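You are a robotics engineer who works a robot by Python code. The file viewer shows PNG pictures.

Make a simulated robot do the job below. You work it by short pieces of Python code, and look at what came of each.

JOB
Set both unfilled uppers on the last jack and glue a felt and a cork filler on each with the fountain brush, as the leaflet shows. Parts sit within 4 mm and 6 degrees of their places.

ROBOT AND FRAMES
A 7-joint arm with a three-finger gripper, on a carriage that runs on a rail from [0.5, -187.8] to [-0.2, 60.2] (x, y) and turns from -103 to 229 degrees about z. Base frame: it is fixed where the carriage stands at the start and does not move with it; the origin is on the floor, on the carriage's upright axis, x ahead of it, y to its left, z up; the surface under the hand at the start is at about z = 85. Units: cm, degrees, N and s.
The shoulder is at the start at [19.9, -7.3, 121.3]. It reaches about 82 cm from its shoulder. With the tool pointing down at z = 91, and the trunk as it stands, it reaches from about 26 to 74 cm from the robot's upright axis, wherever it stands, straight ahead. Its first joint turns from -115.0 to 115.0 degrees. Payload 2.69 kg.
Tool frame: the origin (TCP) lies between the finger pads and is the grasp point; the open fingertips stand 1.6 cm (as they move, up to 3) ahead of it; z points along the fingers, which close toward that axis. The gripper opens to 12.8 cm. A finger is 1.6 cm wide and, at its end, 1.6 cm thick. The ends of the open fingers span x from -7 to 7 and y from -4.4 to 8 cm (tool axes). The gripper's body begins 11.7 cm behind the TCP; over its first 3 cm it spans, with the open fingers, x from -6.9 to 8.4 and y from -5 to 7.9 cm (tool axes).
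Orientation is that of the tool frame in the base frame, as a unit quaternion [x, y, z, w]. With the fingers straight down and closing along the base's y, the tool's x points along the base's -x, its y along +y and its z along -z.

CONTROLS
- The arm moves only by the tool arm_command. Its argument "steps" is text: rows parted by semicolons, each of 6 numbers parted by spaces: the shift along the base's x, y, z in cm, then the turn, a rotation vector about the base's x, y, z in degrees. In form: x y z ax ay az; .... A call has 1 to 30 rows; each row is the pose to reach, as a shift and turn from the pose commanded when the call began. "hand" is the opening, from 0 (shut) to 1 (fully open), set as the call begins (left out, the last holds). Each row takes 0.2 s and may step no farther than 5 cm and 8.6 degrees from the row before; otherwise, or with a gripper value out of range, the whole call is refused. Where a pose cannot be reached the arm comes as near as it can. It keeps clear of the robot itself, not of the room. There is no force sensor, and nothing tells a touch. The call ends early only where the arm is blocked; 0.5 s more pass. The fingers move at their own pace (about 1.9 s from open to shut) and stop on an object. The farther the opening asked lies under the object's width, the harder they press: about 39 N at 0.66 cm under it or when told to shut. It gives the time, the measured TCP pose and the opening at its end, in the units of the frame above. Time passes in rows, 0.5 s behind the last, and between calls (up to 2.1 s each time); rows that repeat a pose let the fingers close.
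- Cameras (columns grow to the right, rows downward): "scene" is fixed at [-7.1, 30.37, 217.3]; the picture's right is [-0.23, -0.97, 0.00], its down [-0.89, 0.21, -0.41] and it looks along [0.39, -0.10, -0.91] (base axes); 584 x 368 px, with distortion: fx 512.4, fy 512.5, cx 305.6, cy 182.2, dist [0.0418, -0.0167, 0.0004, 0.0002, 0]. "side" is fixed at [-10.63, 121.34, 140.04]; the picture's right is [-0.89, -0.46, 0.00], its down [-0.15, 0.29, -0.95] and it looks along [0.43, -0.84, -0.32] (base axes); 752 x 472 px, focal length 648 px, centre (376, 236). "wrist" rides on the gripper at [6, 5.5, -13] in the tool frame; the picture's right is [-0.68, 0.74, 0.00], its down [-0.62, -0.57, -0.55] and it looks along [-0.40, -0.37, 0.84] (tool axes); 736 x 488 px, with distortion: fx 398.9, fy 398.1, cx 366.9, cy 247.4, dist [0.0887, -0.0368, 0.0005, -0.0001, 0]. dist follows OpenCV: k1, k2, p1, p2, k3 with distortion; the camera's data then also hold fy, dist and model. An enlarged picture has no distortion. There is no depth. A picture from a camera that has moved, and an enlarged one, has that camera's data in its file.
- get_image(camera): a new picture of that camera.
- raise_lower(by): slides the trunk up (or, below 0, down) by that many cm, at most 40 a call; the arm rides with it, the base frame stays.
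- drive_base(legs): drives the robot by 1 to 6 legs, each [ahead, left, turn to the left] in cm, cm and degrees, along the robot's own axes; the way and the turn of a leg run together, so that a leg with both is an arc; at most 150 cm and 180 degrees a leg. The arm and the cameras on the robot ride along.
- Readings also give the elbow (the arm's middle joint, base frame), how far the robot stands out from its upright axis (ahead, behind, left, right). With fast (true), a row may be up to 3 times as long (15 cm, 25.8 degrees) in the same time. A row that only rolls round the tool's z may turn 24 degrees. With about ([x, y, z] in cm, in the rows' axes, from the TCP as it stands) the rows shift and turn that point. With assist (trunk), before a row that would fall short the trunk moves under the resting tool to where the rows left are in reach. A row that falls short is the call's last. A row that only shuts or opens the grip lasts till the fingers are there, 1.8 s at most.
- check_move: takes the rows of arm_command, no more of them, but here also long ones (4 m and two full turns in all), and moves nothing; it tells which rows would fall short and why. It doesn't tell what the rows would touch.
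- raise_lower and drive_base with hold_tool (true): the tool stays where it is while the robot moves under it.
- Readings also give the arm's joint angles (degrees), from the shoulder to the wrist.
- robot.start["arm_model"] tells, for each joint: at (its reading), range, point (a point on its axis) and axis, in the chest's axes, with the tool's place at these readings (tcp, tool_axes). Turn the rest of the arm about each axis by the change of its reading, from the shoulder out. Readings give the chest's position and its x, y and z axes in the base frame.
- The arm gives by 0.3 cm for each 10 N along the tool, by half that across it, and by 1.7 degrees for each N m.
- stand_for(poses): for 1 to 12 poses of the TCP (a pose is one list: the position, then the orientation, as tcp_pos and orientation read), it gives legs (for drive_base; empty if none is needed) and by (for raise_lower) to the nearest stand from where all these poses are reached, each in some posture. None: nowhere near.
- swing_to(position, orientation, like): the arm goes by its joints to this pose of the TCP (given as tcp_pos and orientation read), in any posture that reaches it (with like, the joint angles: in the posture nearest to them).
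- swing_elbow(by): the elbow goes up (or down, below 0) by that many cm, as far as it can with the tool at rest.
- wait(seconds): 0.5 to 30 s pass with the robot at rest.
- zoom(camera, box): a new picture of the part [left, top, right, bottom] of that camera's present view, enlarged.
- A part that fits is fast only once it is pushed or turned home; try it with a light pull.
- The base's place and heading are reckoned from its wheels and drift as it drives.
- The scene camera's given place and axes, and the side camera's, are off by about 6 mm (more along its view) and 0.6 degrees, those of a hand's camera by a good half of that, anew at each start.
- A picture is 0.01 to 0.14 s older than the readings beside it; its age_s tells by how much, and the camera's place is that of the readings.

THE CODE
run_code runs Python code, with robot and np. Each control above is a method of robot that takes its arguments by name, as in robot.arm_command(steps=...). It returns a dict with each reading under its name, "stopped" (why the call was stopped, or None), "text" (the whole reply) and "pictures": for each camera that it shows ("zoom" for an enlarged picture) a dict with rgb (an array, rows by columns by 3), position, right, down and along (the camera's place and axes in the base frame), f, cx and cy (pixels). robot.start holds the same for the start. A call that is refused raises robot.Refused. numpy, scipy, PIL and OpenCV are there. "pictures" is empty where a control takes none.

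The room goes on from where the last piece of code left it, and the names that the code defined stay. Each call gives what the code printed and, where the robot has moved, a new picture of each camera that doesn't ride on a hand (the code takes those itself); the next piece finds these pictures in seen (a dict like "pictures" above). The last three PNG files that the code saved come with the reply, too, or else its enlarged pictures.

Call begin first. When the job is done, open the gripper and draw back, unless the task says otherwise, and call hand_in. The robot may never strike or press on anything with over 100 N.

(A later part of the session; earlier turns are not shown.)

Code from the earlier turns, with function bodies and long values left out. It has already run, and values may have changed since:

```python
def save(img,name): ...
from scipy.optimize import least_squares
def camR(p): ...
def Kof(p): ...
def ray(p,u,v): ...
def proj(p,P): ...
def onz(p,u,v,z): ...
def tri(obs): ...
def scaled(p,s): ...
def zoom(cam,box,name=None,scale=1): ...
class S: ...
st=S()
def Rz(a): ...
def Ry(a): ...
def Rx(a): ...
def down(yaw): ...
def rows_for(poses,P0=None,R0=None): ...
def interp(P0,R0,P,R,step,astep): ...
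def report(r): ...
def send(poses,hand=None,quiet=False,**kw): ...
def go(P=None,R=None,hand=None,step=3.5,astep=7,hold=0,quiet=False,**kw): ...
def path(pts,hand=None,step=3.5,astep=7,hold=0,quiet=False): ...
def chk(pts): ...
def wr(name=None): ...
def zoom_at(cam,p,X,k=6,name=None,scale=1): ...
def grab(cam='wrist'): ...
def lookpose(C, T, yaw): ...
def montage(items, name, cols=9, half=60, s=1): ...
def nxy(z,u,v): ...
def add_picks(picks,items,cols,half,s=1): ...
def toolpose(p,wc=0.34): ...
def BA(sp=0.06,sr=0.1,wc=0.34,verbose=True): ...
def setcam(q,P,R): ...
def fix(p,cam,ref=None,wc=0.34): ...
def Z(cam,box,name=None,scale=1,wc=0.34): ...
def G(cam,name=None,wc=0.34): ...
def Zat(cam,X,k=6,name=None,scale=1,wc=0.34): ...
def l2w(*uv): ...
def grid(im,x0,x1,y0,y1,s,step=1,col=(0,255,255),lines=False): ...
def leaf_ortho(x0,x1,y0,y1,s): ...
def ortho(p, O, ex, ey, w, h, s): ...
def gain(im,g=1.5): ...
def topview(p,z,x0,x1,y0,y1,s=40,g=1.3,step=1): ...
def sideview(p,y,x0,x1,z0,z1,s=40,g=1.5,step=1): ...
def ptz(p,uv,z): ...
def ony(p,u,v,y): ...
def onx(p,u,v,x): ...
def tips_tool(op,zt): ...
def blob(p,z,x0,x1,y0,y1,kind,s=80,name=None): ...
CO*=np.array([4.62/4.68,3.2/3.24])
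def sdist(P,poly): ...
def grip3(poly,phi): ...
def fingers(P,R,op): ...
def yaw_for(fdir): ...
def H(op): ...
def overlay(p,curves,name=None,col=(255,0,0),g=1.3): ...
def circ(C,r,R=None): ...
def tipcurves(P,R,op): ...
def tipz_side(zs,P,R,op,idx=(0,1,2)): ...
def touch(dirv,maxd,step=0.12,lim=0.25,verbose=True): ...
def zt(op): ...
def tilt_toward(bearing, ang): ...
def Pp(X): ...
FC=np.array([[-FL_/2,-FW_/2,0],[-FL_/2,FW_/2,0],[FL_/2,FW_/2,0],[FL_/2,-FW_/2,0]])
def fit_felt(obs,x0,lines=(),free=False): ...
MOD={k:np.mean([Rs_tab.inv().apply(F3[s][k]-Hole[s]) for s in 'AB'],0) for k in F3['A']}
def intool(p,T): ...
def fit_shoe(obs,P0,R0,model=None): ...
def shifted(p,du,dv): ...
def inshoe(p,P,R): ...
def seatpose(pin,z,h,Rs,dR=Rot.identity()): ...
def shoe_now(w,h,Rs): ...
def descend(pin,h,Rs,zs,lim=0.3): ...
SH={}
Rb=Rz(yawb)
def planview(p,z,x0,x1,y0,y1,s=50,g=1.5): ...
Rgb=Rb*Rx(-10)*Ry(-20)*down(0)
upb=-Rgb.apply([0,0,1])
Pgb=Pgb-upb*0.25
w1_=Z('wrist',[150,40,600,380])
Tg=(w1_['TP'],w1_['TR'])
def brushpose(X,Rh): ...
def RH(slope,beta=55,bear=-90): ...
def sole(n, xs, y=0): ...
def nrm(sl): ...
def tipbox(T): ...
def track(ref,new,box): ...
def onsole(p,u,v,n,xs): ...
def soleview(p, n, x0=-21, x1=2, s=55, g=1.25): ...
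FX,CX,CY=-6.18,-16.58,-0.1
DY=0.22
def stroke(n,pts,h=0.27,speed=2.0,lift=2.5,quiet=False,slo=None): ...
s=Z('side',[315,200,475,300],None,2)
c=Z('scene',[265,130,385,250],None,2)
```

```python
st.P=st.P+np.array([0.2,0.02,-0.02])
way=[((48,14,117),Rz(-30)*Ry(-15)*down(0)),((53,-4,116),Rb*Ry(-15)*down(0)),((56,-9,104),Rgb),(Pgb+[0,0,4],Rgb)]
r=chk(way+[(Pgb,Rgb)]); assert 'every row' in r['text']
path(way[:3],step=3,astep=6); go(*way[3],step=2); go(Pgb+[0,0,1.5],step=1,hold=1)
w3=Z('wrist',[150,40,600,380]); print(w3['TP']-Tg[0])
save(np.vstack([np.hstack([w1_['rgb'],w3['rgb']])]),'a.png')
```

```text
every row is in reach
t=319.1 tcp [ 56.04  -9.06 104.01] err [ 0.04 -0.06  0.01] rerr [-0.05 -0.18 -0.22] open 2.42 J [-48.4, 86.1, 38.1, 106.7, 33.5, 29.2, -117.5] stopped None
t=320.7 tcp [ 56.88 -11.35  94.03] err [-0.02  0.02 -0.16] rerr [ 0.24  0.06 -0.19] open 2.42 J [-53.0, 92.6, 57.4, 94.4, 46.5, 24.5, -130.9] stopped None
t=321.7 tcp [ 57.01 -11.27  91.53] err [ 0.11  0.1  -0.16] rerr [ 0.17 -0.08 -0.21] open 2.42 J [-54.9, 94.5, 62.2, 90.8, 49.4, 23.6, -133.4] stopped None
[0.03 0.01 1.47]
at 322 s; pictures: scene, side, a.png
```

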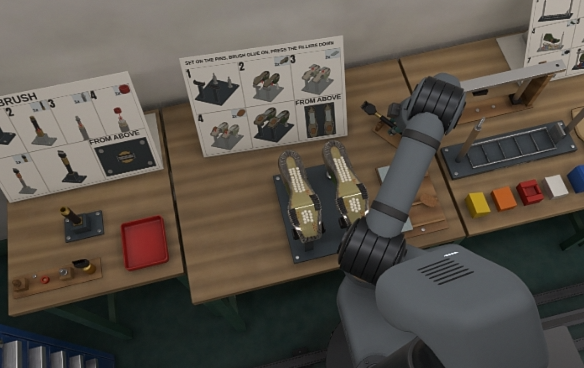

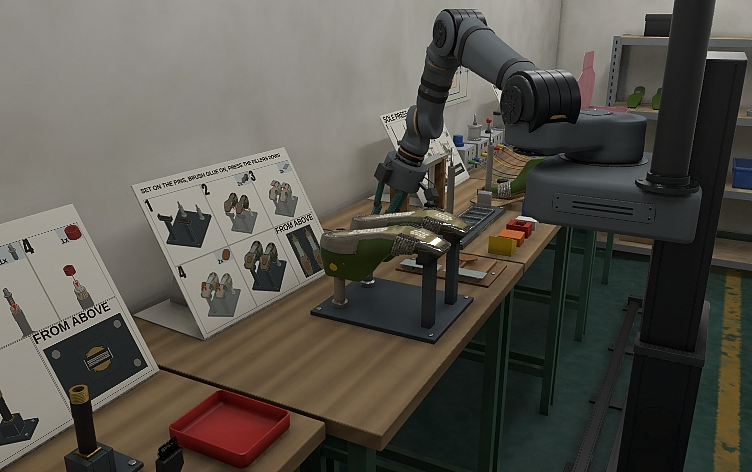

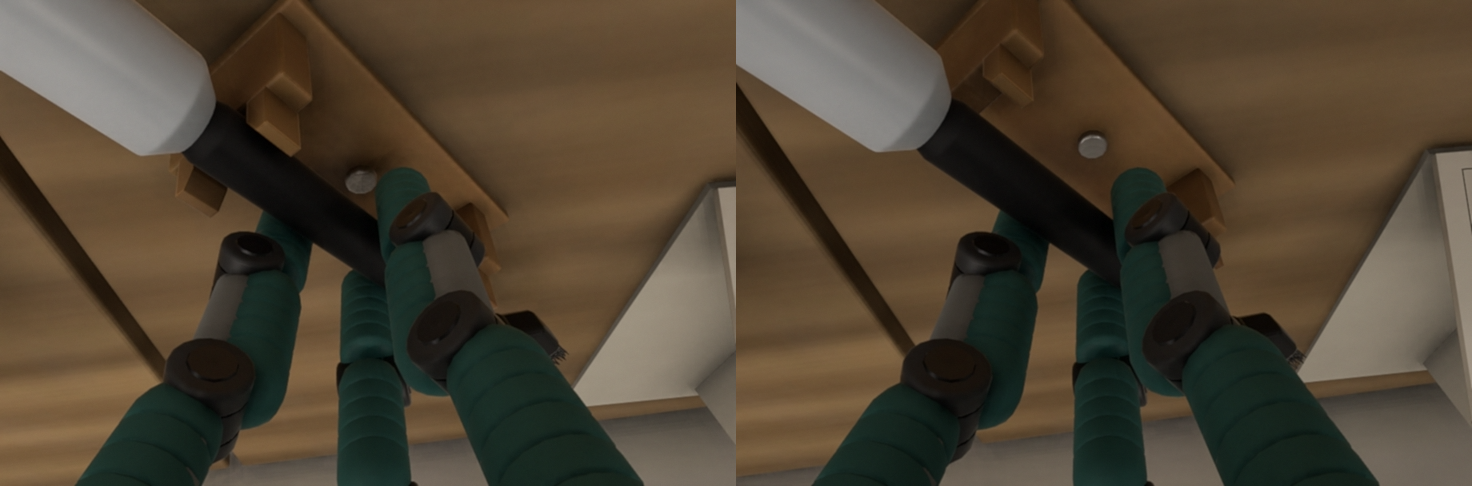

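```python
go(Pgb+[0,0,0.08],step=0.4,hold=1)
go(hand=H(3.8),hold=3)
go(Pgb+upb*4,step=1,quiet=True)
path([(Pgb+upb*4+[0,0,7],Rgb),((42,-6,104),down(0))],hand=H(6.3),hold=2)
w=G('wrist','a.png'); RK=Z('wrist',[190,30,480,260],None,2)
save(topview(RK,86.85,26,50,-17,-1,45),'b.png')
Bc2=Z('scene',[350,95,440,165],'c.png',1)
```

```text
t=322.8 tcp [ 56.86 -11.34  90.32] err [-0.04  0.03  0.05] rerr [ 0.05 -0.02 -0.34] open 2.42 J [-55.9, 95.5, 64.8, 88.7, 50.8, 23.2, -134.7] stopped None
t=323.9 tcp [ 56.86 -11.34  90.33] err [-0.04  0.03  0.06] rerr [ 0.06 -0.01  0.18] open 3.82 J [-55.7, 95.4, 64.9, 88.6, 50.4, 23.5, -135.0] stopped None
t=327.5 tcp [ 42.    -5.99 103.82] err [ 0.    0.01 -0.18] rerr [ 0. -0.  0.] open 6.33 J [-42.0, 76.1, 25.1, 127.1, -8.2, 32.2, -42.4] stopped None
at 327 s; pictures: scene, side, a.png, b.png, c.png
```

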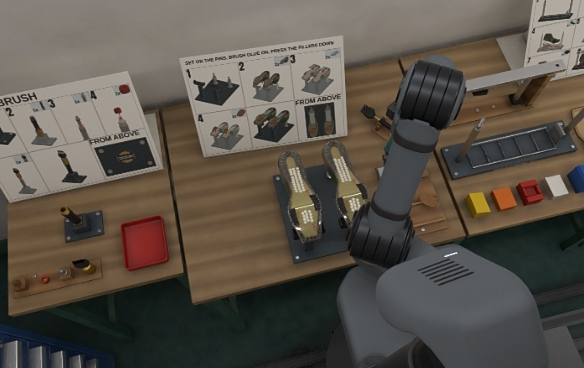

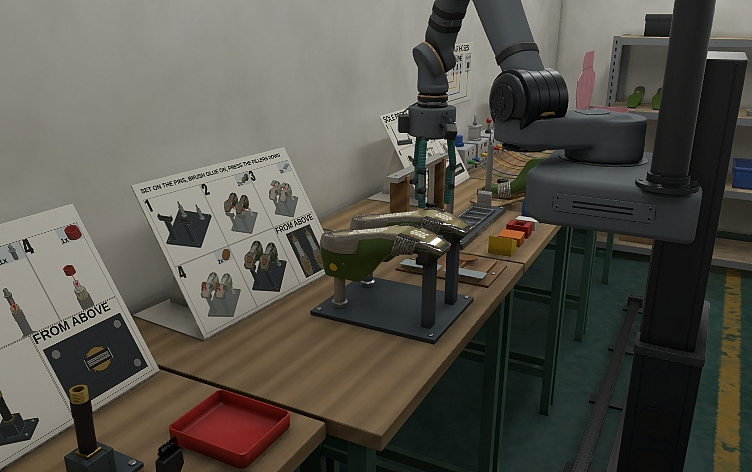

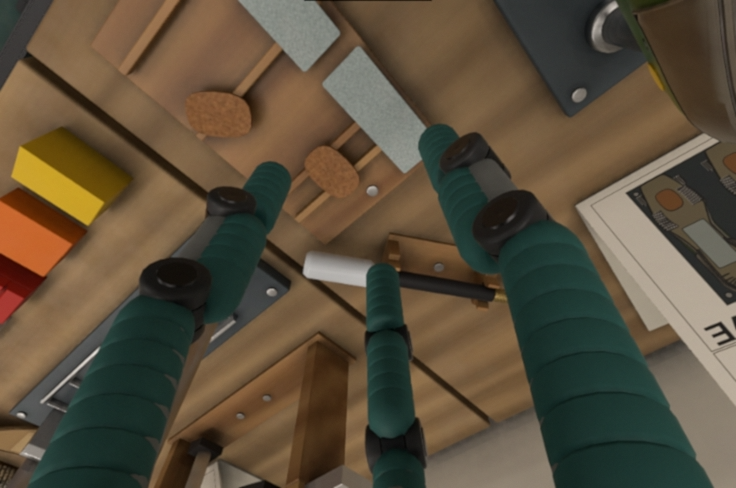

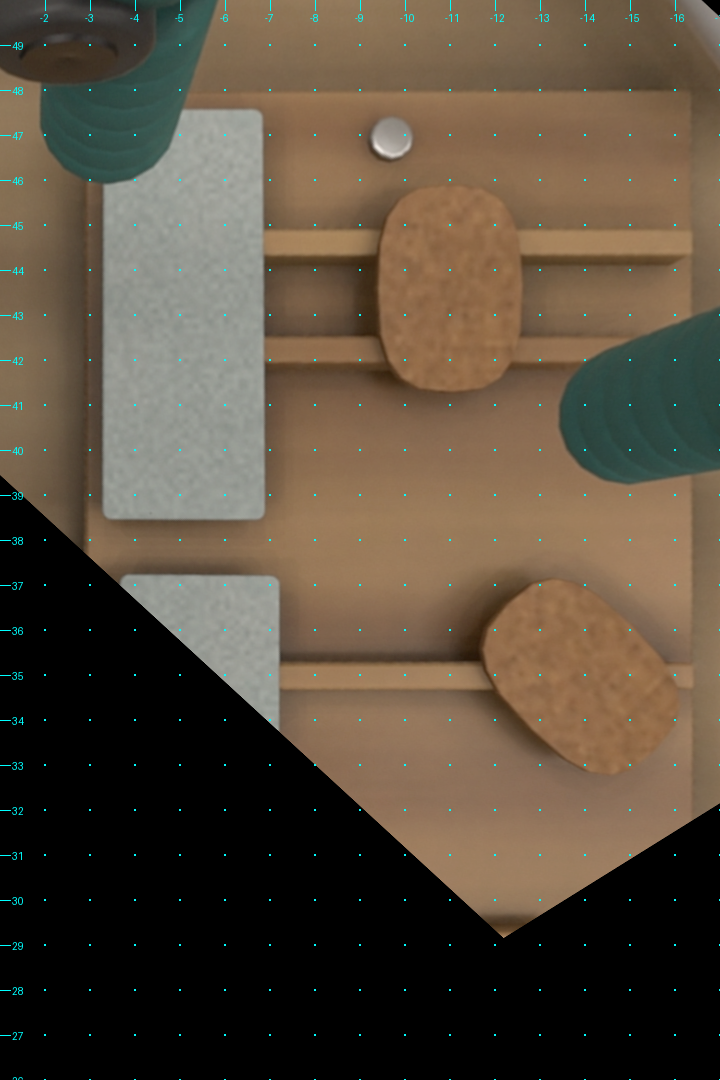

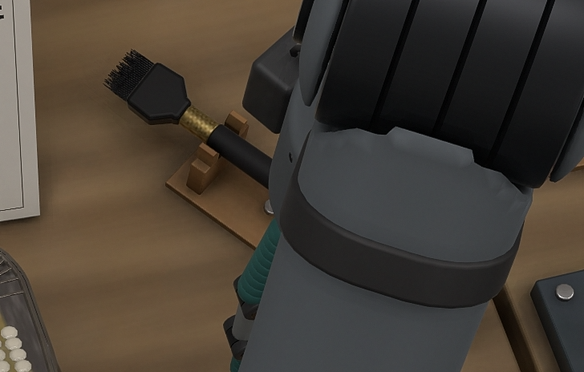

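```python
print(st.last['chest position'])
r=robot.raise_lower(by=121.5-st.last['chest position'][2],hold_tool=True); st.last=r; report(r); print(r['chest position'])
Pk=np.array([43.6,-5.1-0.86-0.1,89.66])
go(Pk+[0,0,1.5],down(0.2),step=3,hold=2)
w=Z('wrist',[230,50,520,300],None,1.5); print(w['TP']-st.P)
overlay(w,tipcurves(w['TP']-[0,0,1.5],w['TR'],6.3)+[np.array([43.03,-5.1,86.85])+Rz(0.2).apply(FC[[0,1,2,3,0]])],'a.png');
```

```text
[0.06, -0.04, 126.42]
t=328.9 tcp [ 42.08  -5.96 103.81] err [ 0.08  0.04 -0.19] rerr [0.11 0.11 0.11] open 6.33 J [-39.5, 73.2, 16.9, 125.3, -11.4, 44.0, -45.2] stopped None
[-0.01, -0.01, 121.77]
t=330.5 tcp [43.63 -6.04 91.08] err [ 0.03  0.02 -0.08] rerr [ 0.    0.   -0.09] open 6.33 J [-41.9, 74.3, 41.7, 124.3, -4.1, 16.2, -36.6] stopped None
[0.09 0.   0.02]
at 330 s; pictures: scene, side, a.png
```

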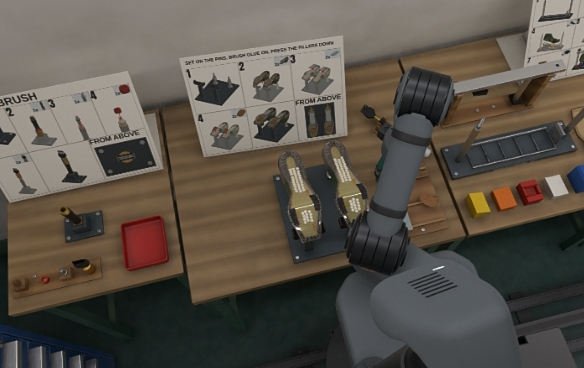

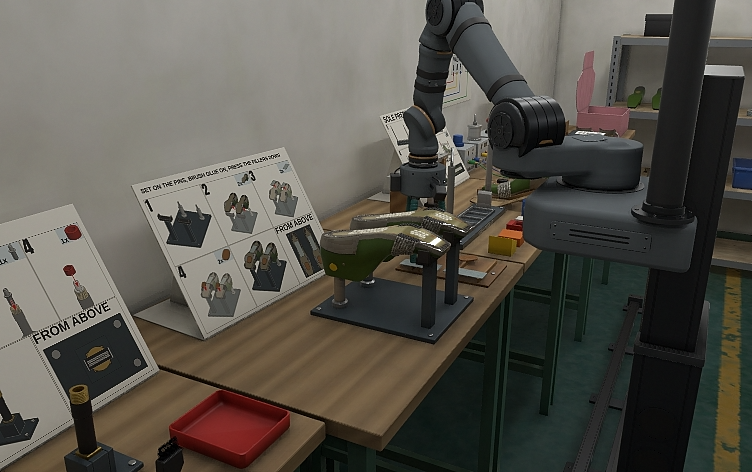

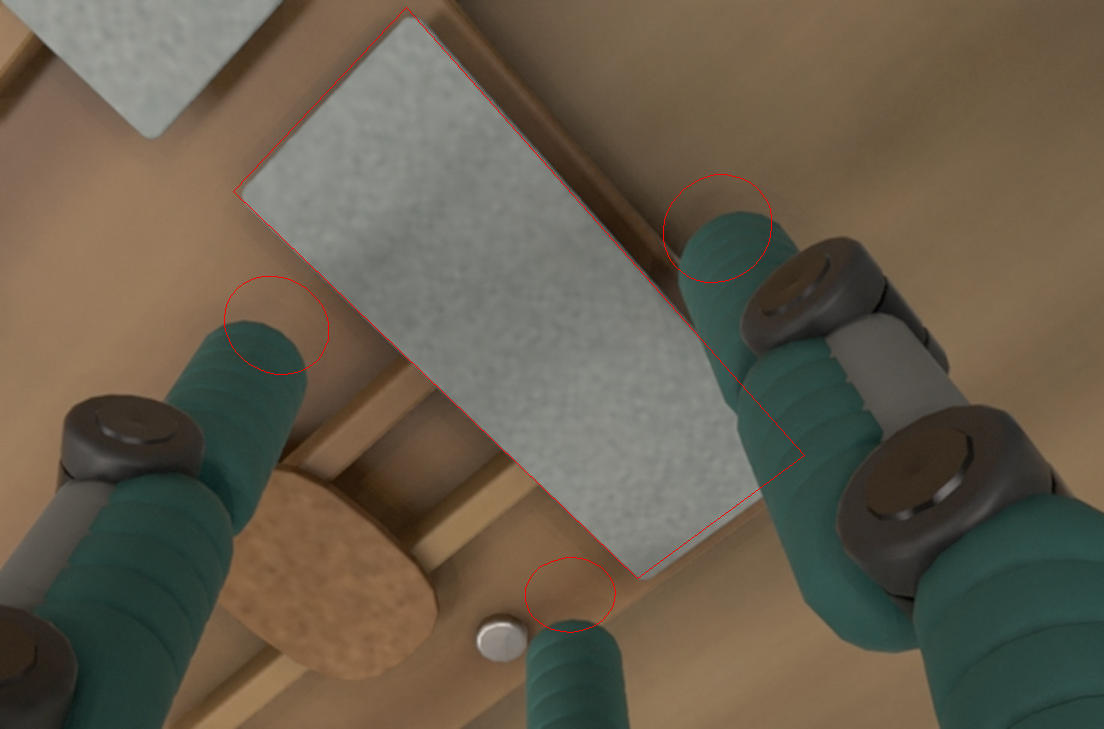

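```python
print(st.P, st.last['tcp_pos'], st.last.get('opening'))
p=G('wrist','w.png')
```

```text
[43.6  -6.06 91.16] [43.63, -6.04, 91.08] 6.33
at 330 s; pictures: w.png
```

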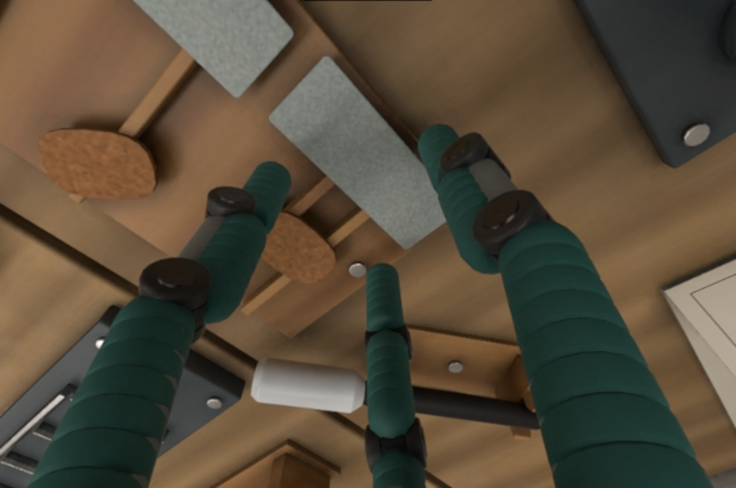

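```python
r=go(Pk,step=0.5,hold=2); r=go(hand=H(4.95),hold=4)
p=G('wrist','w.png')
```

```text
t=331.5 tcp [43.66 -6.02 89.63] err [ 0.06  0.04 -0.03] rerr [-0.    0.11 -0.09] open 6.33 J [-42.2, 74.7, 44.6, 123.8, -3.4, 13.6, -36.0] stopped None
t=333.1 tcp [43.65 -6.01 89.64] err [ 0.05  0.05 -0.02] rerr [-0.    0.11 -0.09] open 5.35 J [-42.2, 74.7, 44.6, 123.8, -3.4, 13.5, -36.0] stopped None
at 333 s; pictures: scene, side, w.png
```

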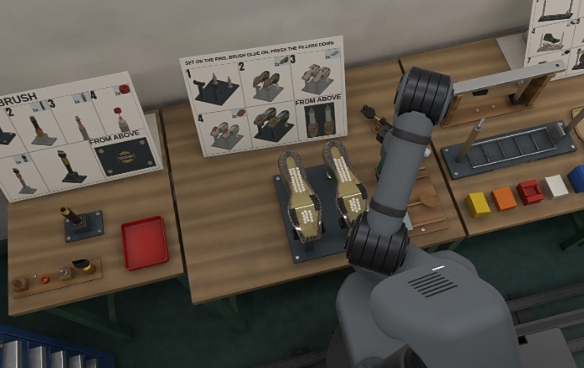

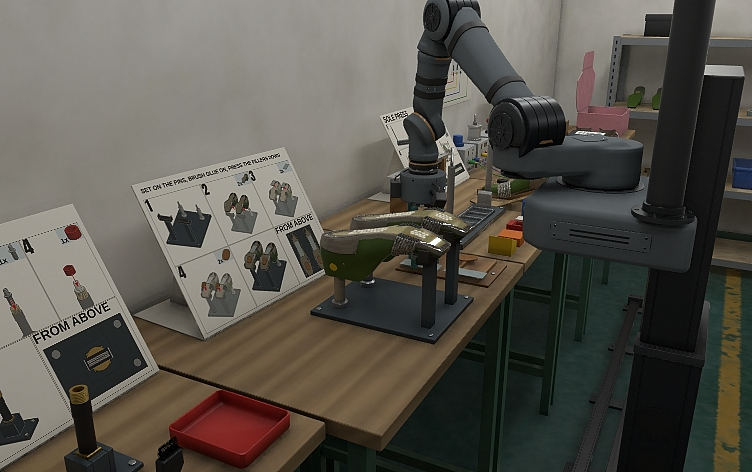

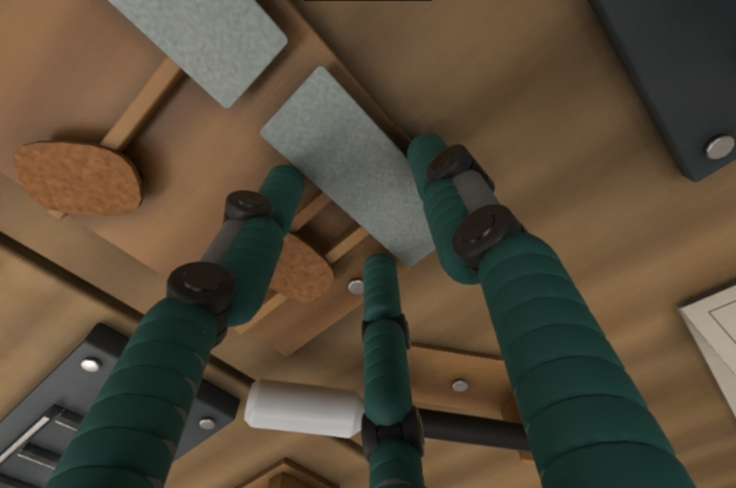

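```python
r=go(Pk+[0,0,1.5],step=0.5); r=go(Pk+[0,0,6],step=1.5,hold=1)
p=G('wrist','w.png')
pz=Z('wrist',[230,40,500,300],'wz.png',1)
print(pz['rgb'].shape, FC)
```

```text
t=334.1 tcp [43.52 -6.06 91.07] err [-0.08  0.   -0.09] rerr [ 0.    0.   -0.09] open 5.35 J [-41.7, 74.2, 41.7, 124.5, -4.0, 16.0, -36.6] stopped None
t=335.2 tcp [43.65 -6.01 95.57] err [ 0.05  0.05 -0.09] rerr [ 0.11  0.11 -0.09] open 5.35 J [-41.9, 74.3, 33.1, 124.2, -6.7, 26.3, -39.1] stopped None
(486, 736, 3) [[-4.54 -1.78  0.  ]
 [-4.54  1.78  0.  ]
 [ 4.54  1.78  0.  ]
 [ 4.54 -1.78  0.  ]]
at 335 s; pictures: scene, side, w.png, wz.png
```

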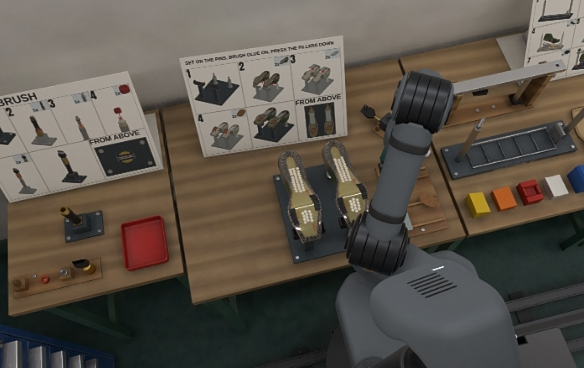

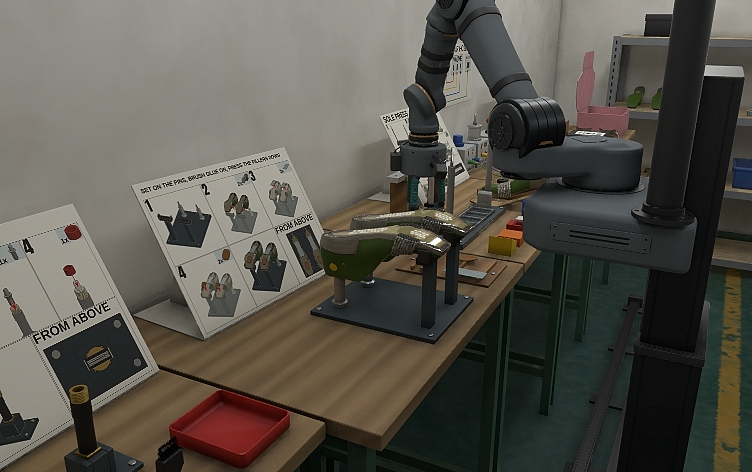

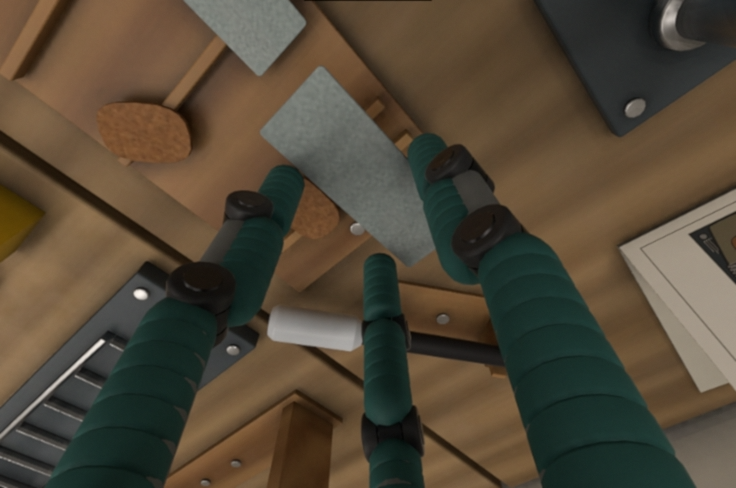

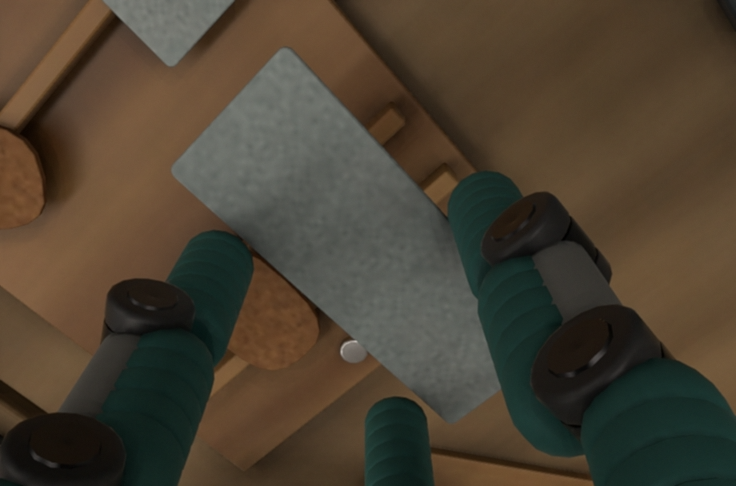

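```python
T=(pz['TP'],pz['TR']); print(T[0], st.P)
# felt corners in picture: (-x,+y):(288,43) ; (-x,-y):(168,171); (+x,-y):(449,425)
obs=[(pz,1,288,43),(pz,0,168,171),(pz,3,449,425)]
lines=[(pz,1,2,380,146),(pz,1,2,440,212),(pz,0,3,300,290),(pz,0,3,400,380),(pz,3,2,495,393)]
c,R=fit_felt(obs,list(T[0]+[-0.57,0.86,-2.8])+[0,0,0],lines)
print(c-T[0],R.as_rotvec(degrees=True))
overlay(pz,[c+R.apply(FC[[0,1,2,3,0]])]+tipcurves(T[0],T[1],5.35),'o.png')
z2=Z('wrist',[340,220,440,286],'wz2.png',1)
```

```text
[43.7  -6.06 95.6 ] [43.6  -6.06 95.66]
res [-0.02  0.02  0.   -0.01 -0.01 -0.    0.01  0.02 -0.   -0.01 -0.  ] 
[-0.54  0.93 -2.62] [2.07 1.54 0.38]
at 335 s; pictures: o.png, wz2.png
```

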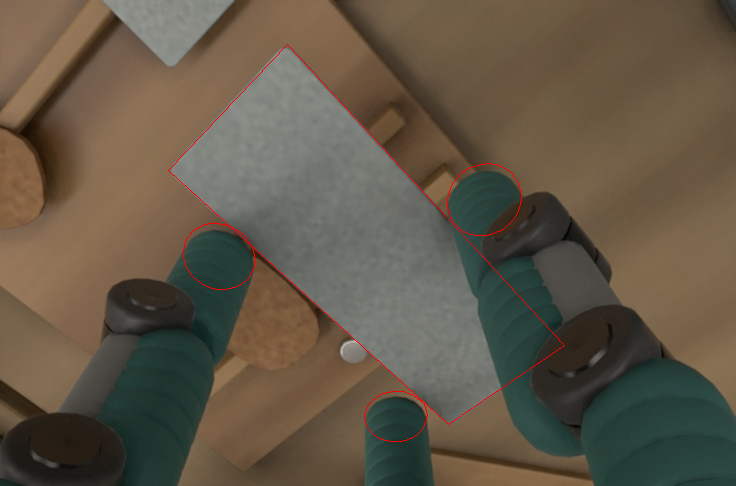

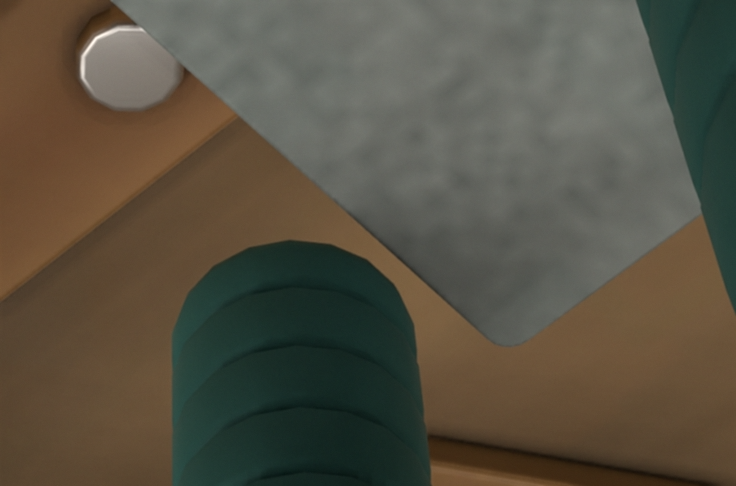

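```python
def fit_flat(obs,lines,T,x0):
    # felt parallel to the tool's plane: x,y,z,yaw in the frame U = tool frame turned so that z is up
    U=T[1]*down(0).inv()
    def pose(x): return T[0]+U.apply(x[:3]), U*Rz(x[3])
    def res(x):
        c,R=pose(x); X=c+R.apply(FC); r=[]
        for p,i,u,v in obs: r+=list((proj(p,X[i])[0]-(u,v))*np.linalg.norm(X[i]-p['position'])/p['f'])
        for p,i,j,u,v in lines:
            a,b=proj(p,X[[i,j]]); d=(b-a)/np.linalg.norm(b-a); r.append(np.cross([*d,0],[u-a[0],v-a[1],0])[2]*np.linalg.norm(X[i]-p['position'])/p['f'])
        r.append((x[2]-x0[2])*0.3)
        return np.array(r)
    s=least_squares(res,x0); print('res',s.fun,'x',s.x); return s.x
xf=fit_flat(obs,lines,T,[-0.57,0.86,-2.8,0])
def place_pose(n,xs,y,xh,th,gap):
    X,sl=sole(n,xs,y); Rf=Rz(0.6)*Ry(sl); N=Rf.apply([0,0,1])
    U=Rf*Rz(-xh[3]); return X+N*(th+gap)-U.apply(xh[:3]), U*down(0), N
Pp,Rp,N=place_pose('L',FX,0,xf,0.15,0)
print(Pp,N)
chk([((43.6,-6.06,112),st.R),((44,18,112),Rp),(Pp+N*3,Rp),(Pp-N*0.5,Rp)])
```

```text
res [-0.04  0.02  0.03 -0.01 -0.    0.02  0.01  0.03  0.   -0.02  0.01 -0.  ] x [-0.52  0.89 -2.8   0.66]
[ 43.95  20.13 104.98] [0.22 0.   0.97]
every row is in reach
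at 335 s; pictures: scene, side
```

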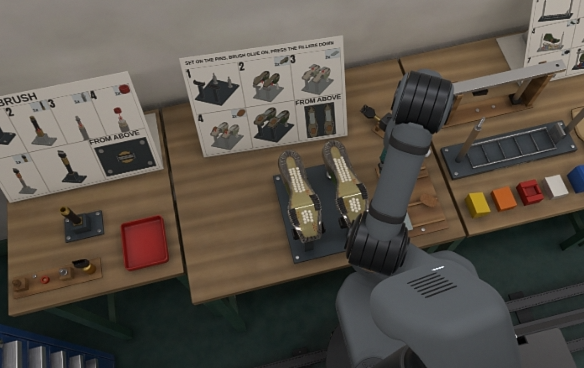

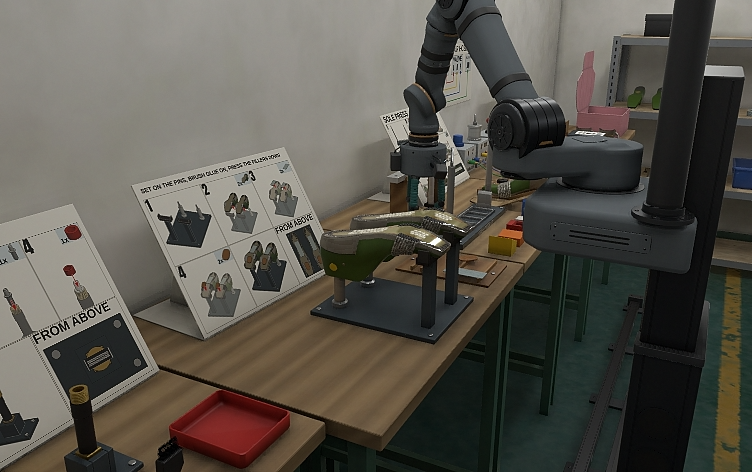

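```python
r=path([((43.6,-6.06,111),st.R),((45,19,111),Rp),(Pp+N*3,Rp)],step=3,astep=5,hold=2)
p=G('wrist','w.png')
def target(n,kind):
    if kind=='felt':
        X,sl=sole(n,FX,0); return X+(Rz(0.6)*Ry(sl)).apply(FC[[0,1,2,3,0]])
    X,sl=sole(n,CX,CY); return X+(Rz(0.6)*Ry(sl)).apply(np.c_[CO[:,0],CO[:,1],0*CO[:,0]])
pz=Z('wrist',[200,30,560,330],'wz.png',1)
overlay(pz,[target('L','felt'),target('L','cork')],'o.png')
zs=Z('side',[315,180,475,280],'s.png')
```

```text
t=339.1 tcp [ 44.67  20.19 107.8 ] err [ 0.05  0.05 -0.1 ] rerr [ 0.03 -0.27  0.05] open 5.29 J [-55.7, 44.4, 25.7, 100.0, -19.7, 79.0, -12.4] stopped None
at 339 s; pictures: scene, side, wz.png, o.png, s.png
```

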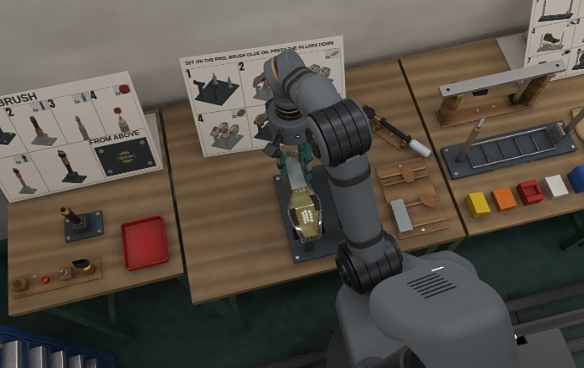

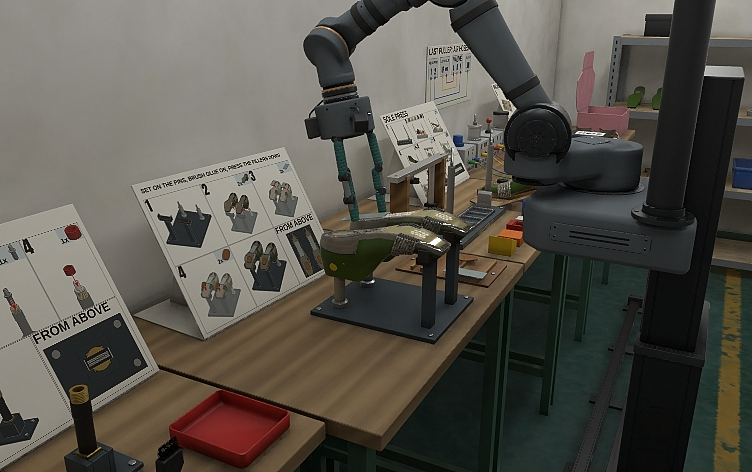

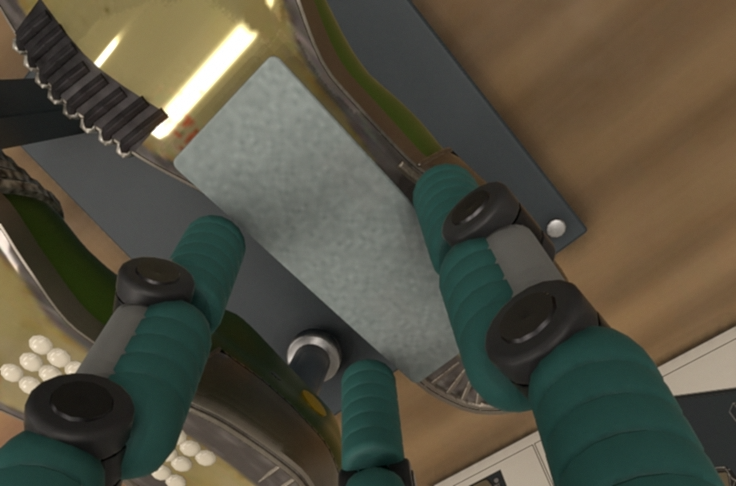

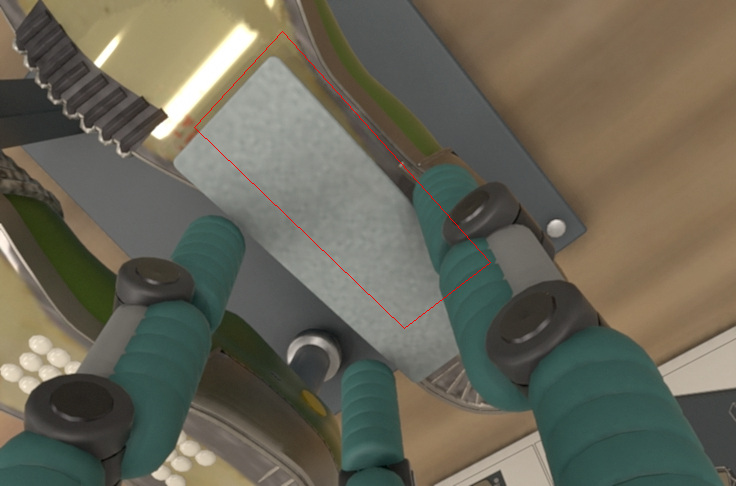

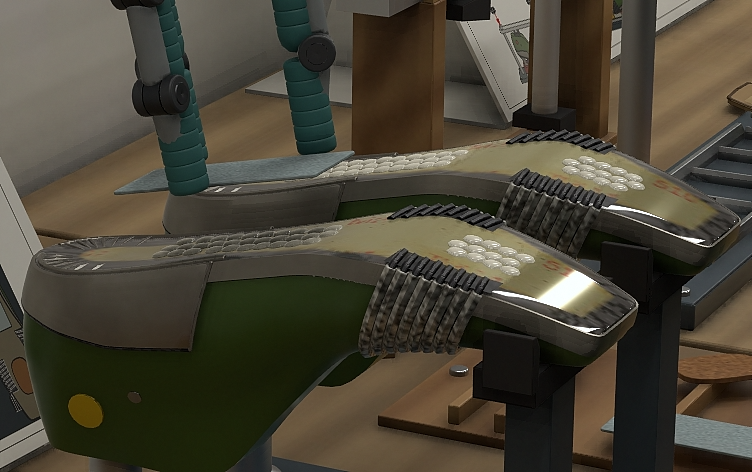

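```python
pz=Z('wrist',[230,40,500,300],'wz.png',1)
T=(pz['TP'],pz['TR']); U=T[1]*down(0).inv()
c0=T[0]+U.apply(xf[:3]); R0=U*Rz(xf[3])
overlay(pz,[c0+R0.apply(FC[[0,1,2,3,0]])]+tipcurves(T[0],T[1],5.29),'o.png')
zs=Z('side',[330,195,410,245])
overlay(zs,[c0+R0.apply(FC[[0,1,2,3,0]]),target('L','felt')]+tipcurves(T[0],T[1],5.29),'s.png')
```

```text
at 339 s; pictures: wz.png, o.png, s.png
```

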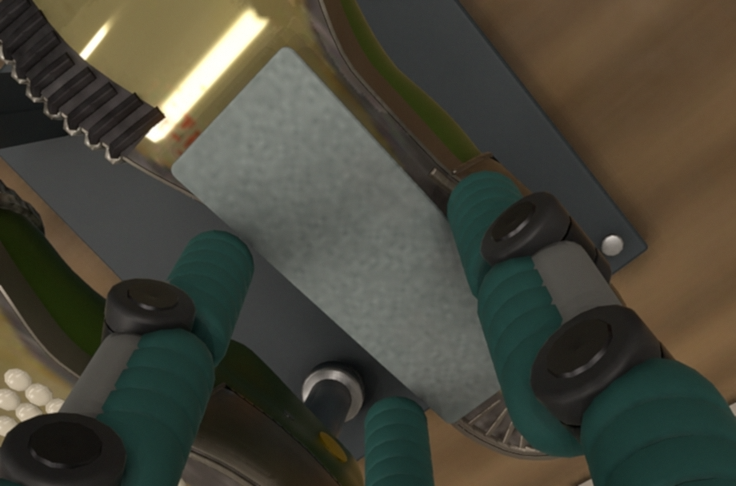

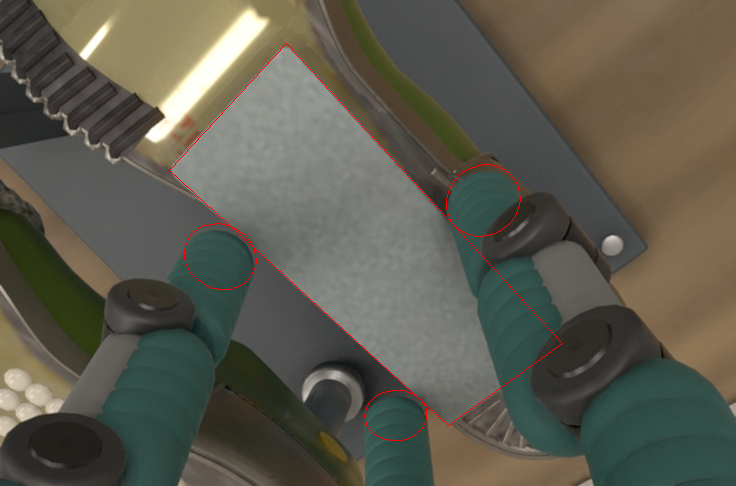

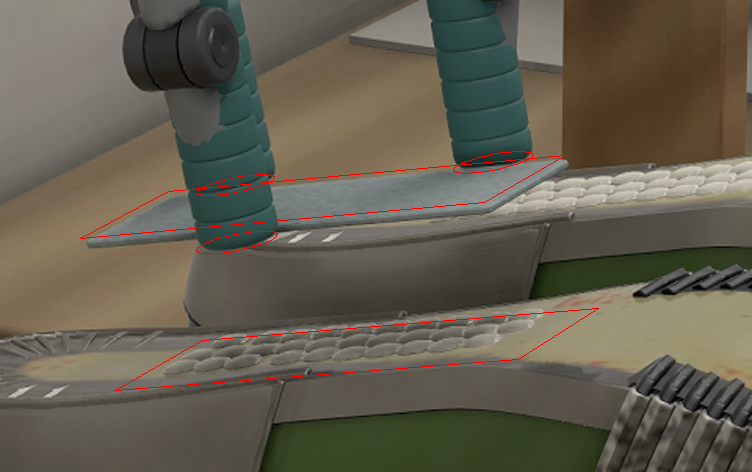

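```python
print(MOD if not isinstance(MOD,dict) else {k:np.round(v,2) for k,v in MOD.items()})
r=go(Pp+N*1.2,step=1,hold=2)
pz=Z('wrist',[150,0,560,272])
pts=[SH[n][0]+SH[n][1].apply(v)[None] for n in 'LR' for v in (MOD.values() if isinstance(MOD,dict) else MOD)]
overlay(pz,pts+[target('L','felt'),target('L','cork')],'o.png')
```

```text
{'s1': array([-11.29,  -2.  ,  11.12]), 's2': array([-15.51,  -2.45,  11.11]), 's3': array([-13.72,   2.05,  11.4 ]), 's4': array([-17.81,   1.9 ,  10.65]), 'e1': array([-6.01, -2.31,  9.84]), 'e2': array([-6.01,  1.74,  9.85]), 'p1': array([-0.39, -1.22,  8.52]), 'p2': array([-0.41,  1.22,  8.51]), 'h': array([1.43, 0.03, 8.17]), 'hole': array([0., 0., 0.]), 'yel': array([0.01, 2.25, 2.34]), 'gray': array([-2.33,  2.35,  3.41])}
t=339.9 tcp [ 44.22  20.33 106.04] err [ 0.    0.2  -0.11] rerr [ 0.03 -0.27  0.05] open 5.29 J [-56.8, 45.6, 27.1, 102.2, -18.0, 74.3, -11.1] stopped None
at 340 s; pictures: scene, side, o.png
```

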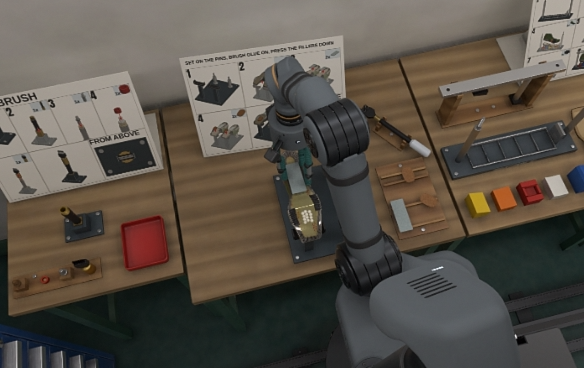

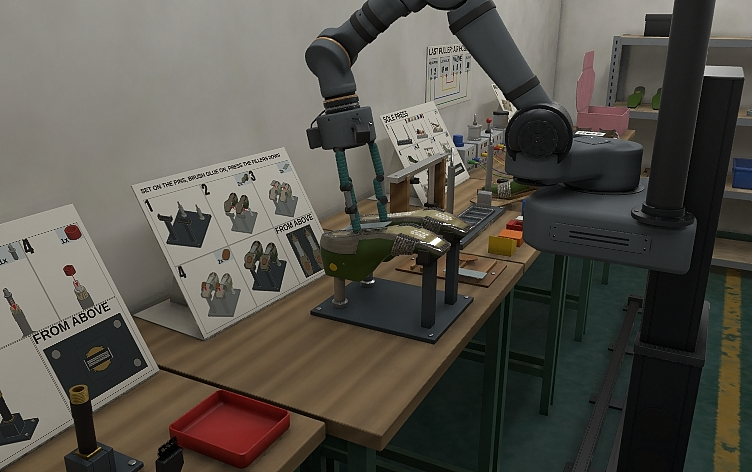

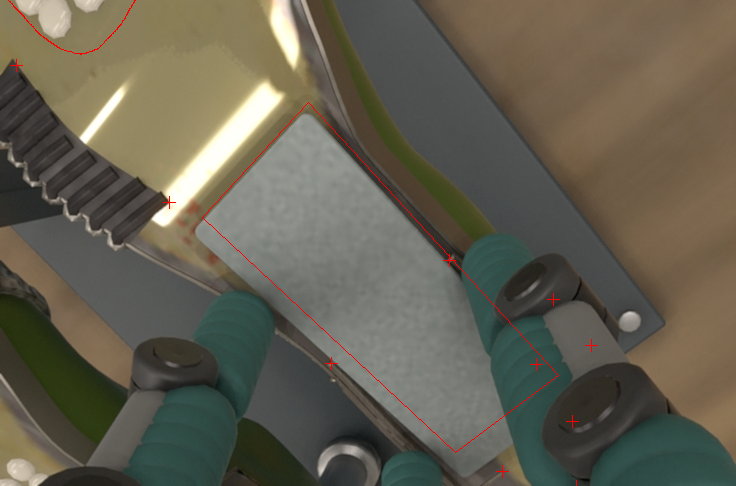

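```python
Pp=Pp+[0,-0.08,0]
r=go(Pp+N*0.5,step=0.4,hold=1)
hit=touch(-N,0.6,step=0.12)
print(hit,(st.P-Pp)@N)
pz=Z('wrist',[150,0,560,272])
overlay(pz,pts+[target('L','felt'),target('L','cork')],'o.png')
zs=Z('side',[330,205,410,255],'s.png')
```

```text
t=340.7 tcp [ 43.94  20.22 105.33] err [-0.12  0.17 -0.14] rerr [ 0.03 -0.27  0.05] open 5.29 J [-57.2, 46.1, 27.7, 103.3, -17.4, 72.5, -10.7] stopped None
cmd [ 44.04  20.05 105.35] read [ 43.99  20.16 105.31] lag -0.05 moved 0.08 [ 0.03 -0.27  0.05] 5.29
cmd [ 44.01  20.05 105.23] read [ 44.09  20.17 105.13] lag -0.08 moved 0.21 [ 0.03 -0.27  0.05] 5.29
cmd [ 43.98  20.05 105.11] read [ 44.09  20.17 105.13] lag 0.04 moved 0.00 [ 0.03 -0.27  0.05] 5.29
True 0.14000000000000043
at 342 s; pictures: scene, side, o.png, s.png
```

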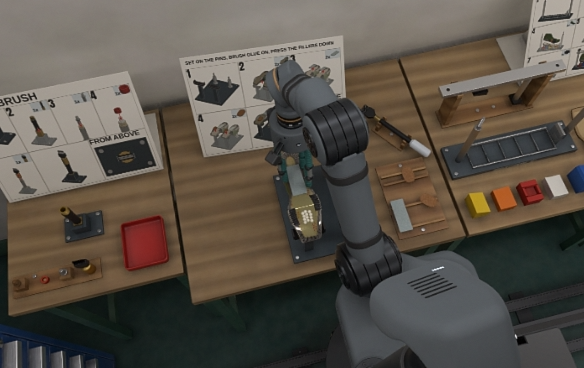

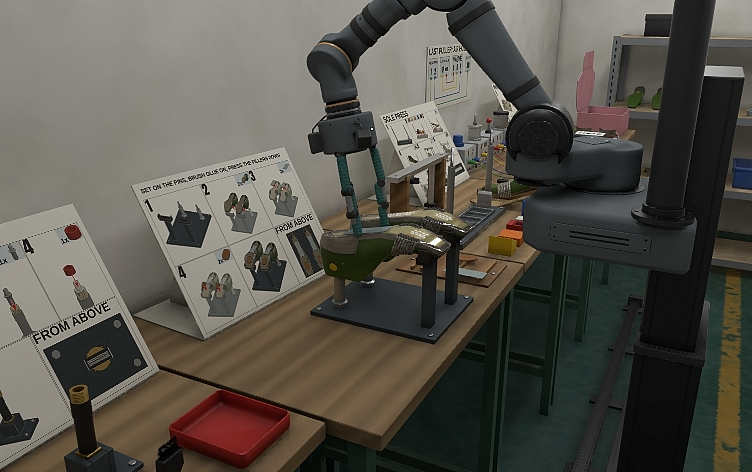

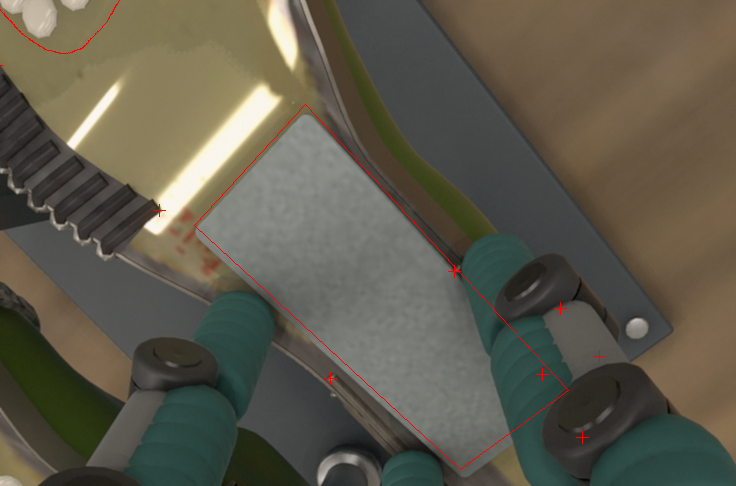

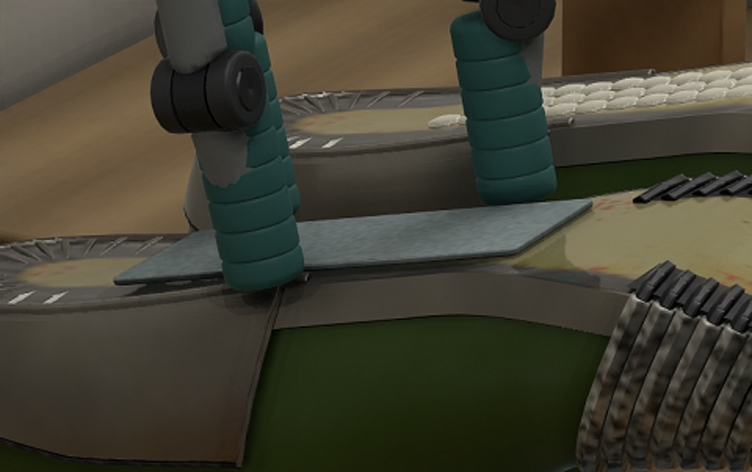

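```python
r=go(st.P+N*0.08,hold=0); r=go(hand=H(6.2),hold=3)
pz=Z('wrist',[150,0,560,272]); overlay(pz,pts+[target('L','felt'),target('L','cork')],'o.png')
r=go(Pp+N*3,step=1,hold=1)
pz=Z('wrist',[150,0,560,272]); overlay(pz,pts+[target('L','felt'),target('L','cork')],'o2.png')
zs=Z('side',[330,205,410,255],'s.png')
```

```text
t=342.2 tcp [ 44.09  20.17 105.13] err [ 0.09  0.12 -0.06] rerr [ 0.15 -0.27  0.04] open 5.29 J [-57.2, 46.2, 28.0, 103.4, -17.2, 72.1, -10.7] stopped None
t=343.4 tcp [ 44.06  20.09 105.07] err [ 0.06  0.04 -0.12] rerr [ 0.15 -0.27  0.04] open 6.24 J [-57.2, 46.3, 28.0, 103.5, -17.1, 71.8, -10.6] stopped None
t=344.4 tcp [ 44.63  19.98 107.77] err [ 0.01 -0.08 -0.13] rerr [ 0.05 -0.27  0.17] open 6.24 J [-55.1, 43.7, 25.6, 100.3, -19.6, 78.7, -12.4] stopped None
at 344 s; pictures: scene, side, o.png, o2.png, s.png
```

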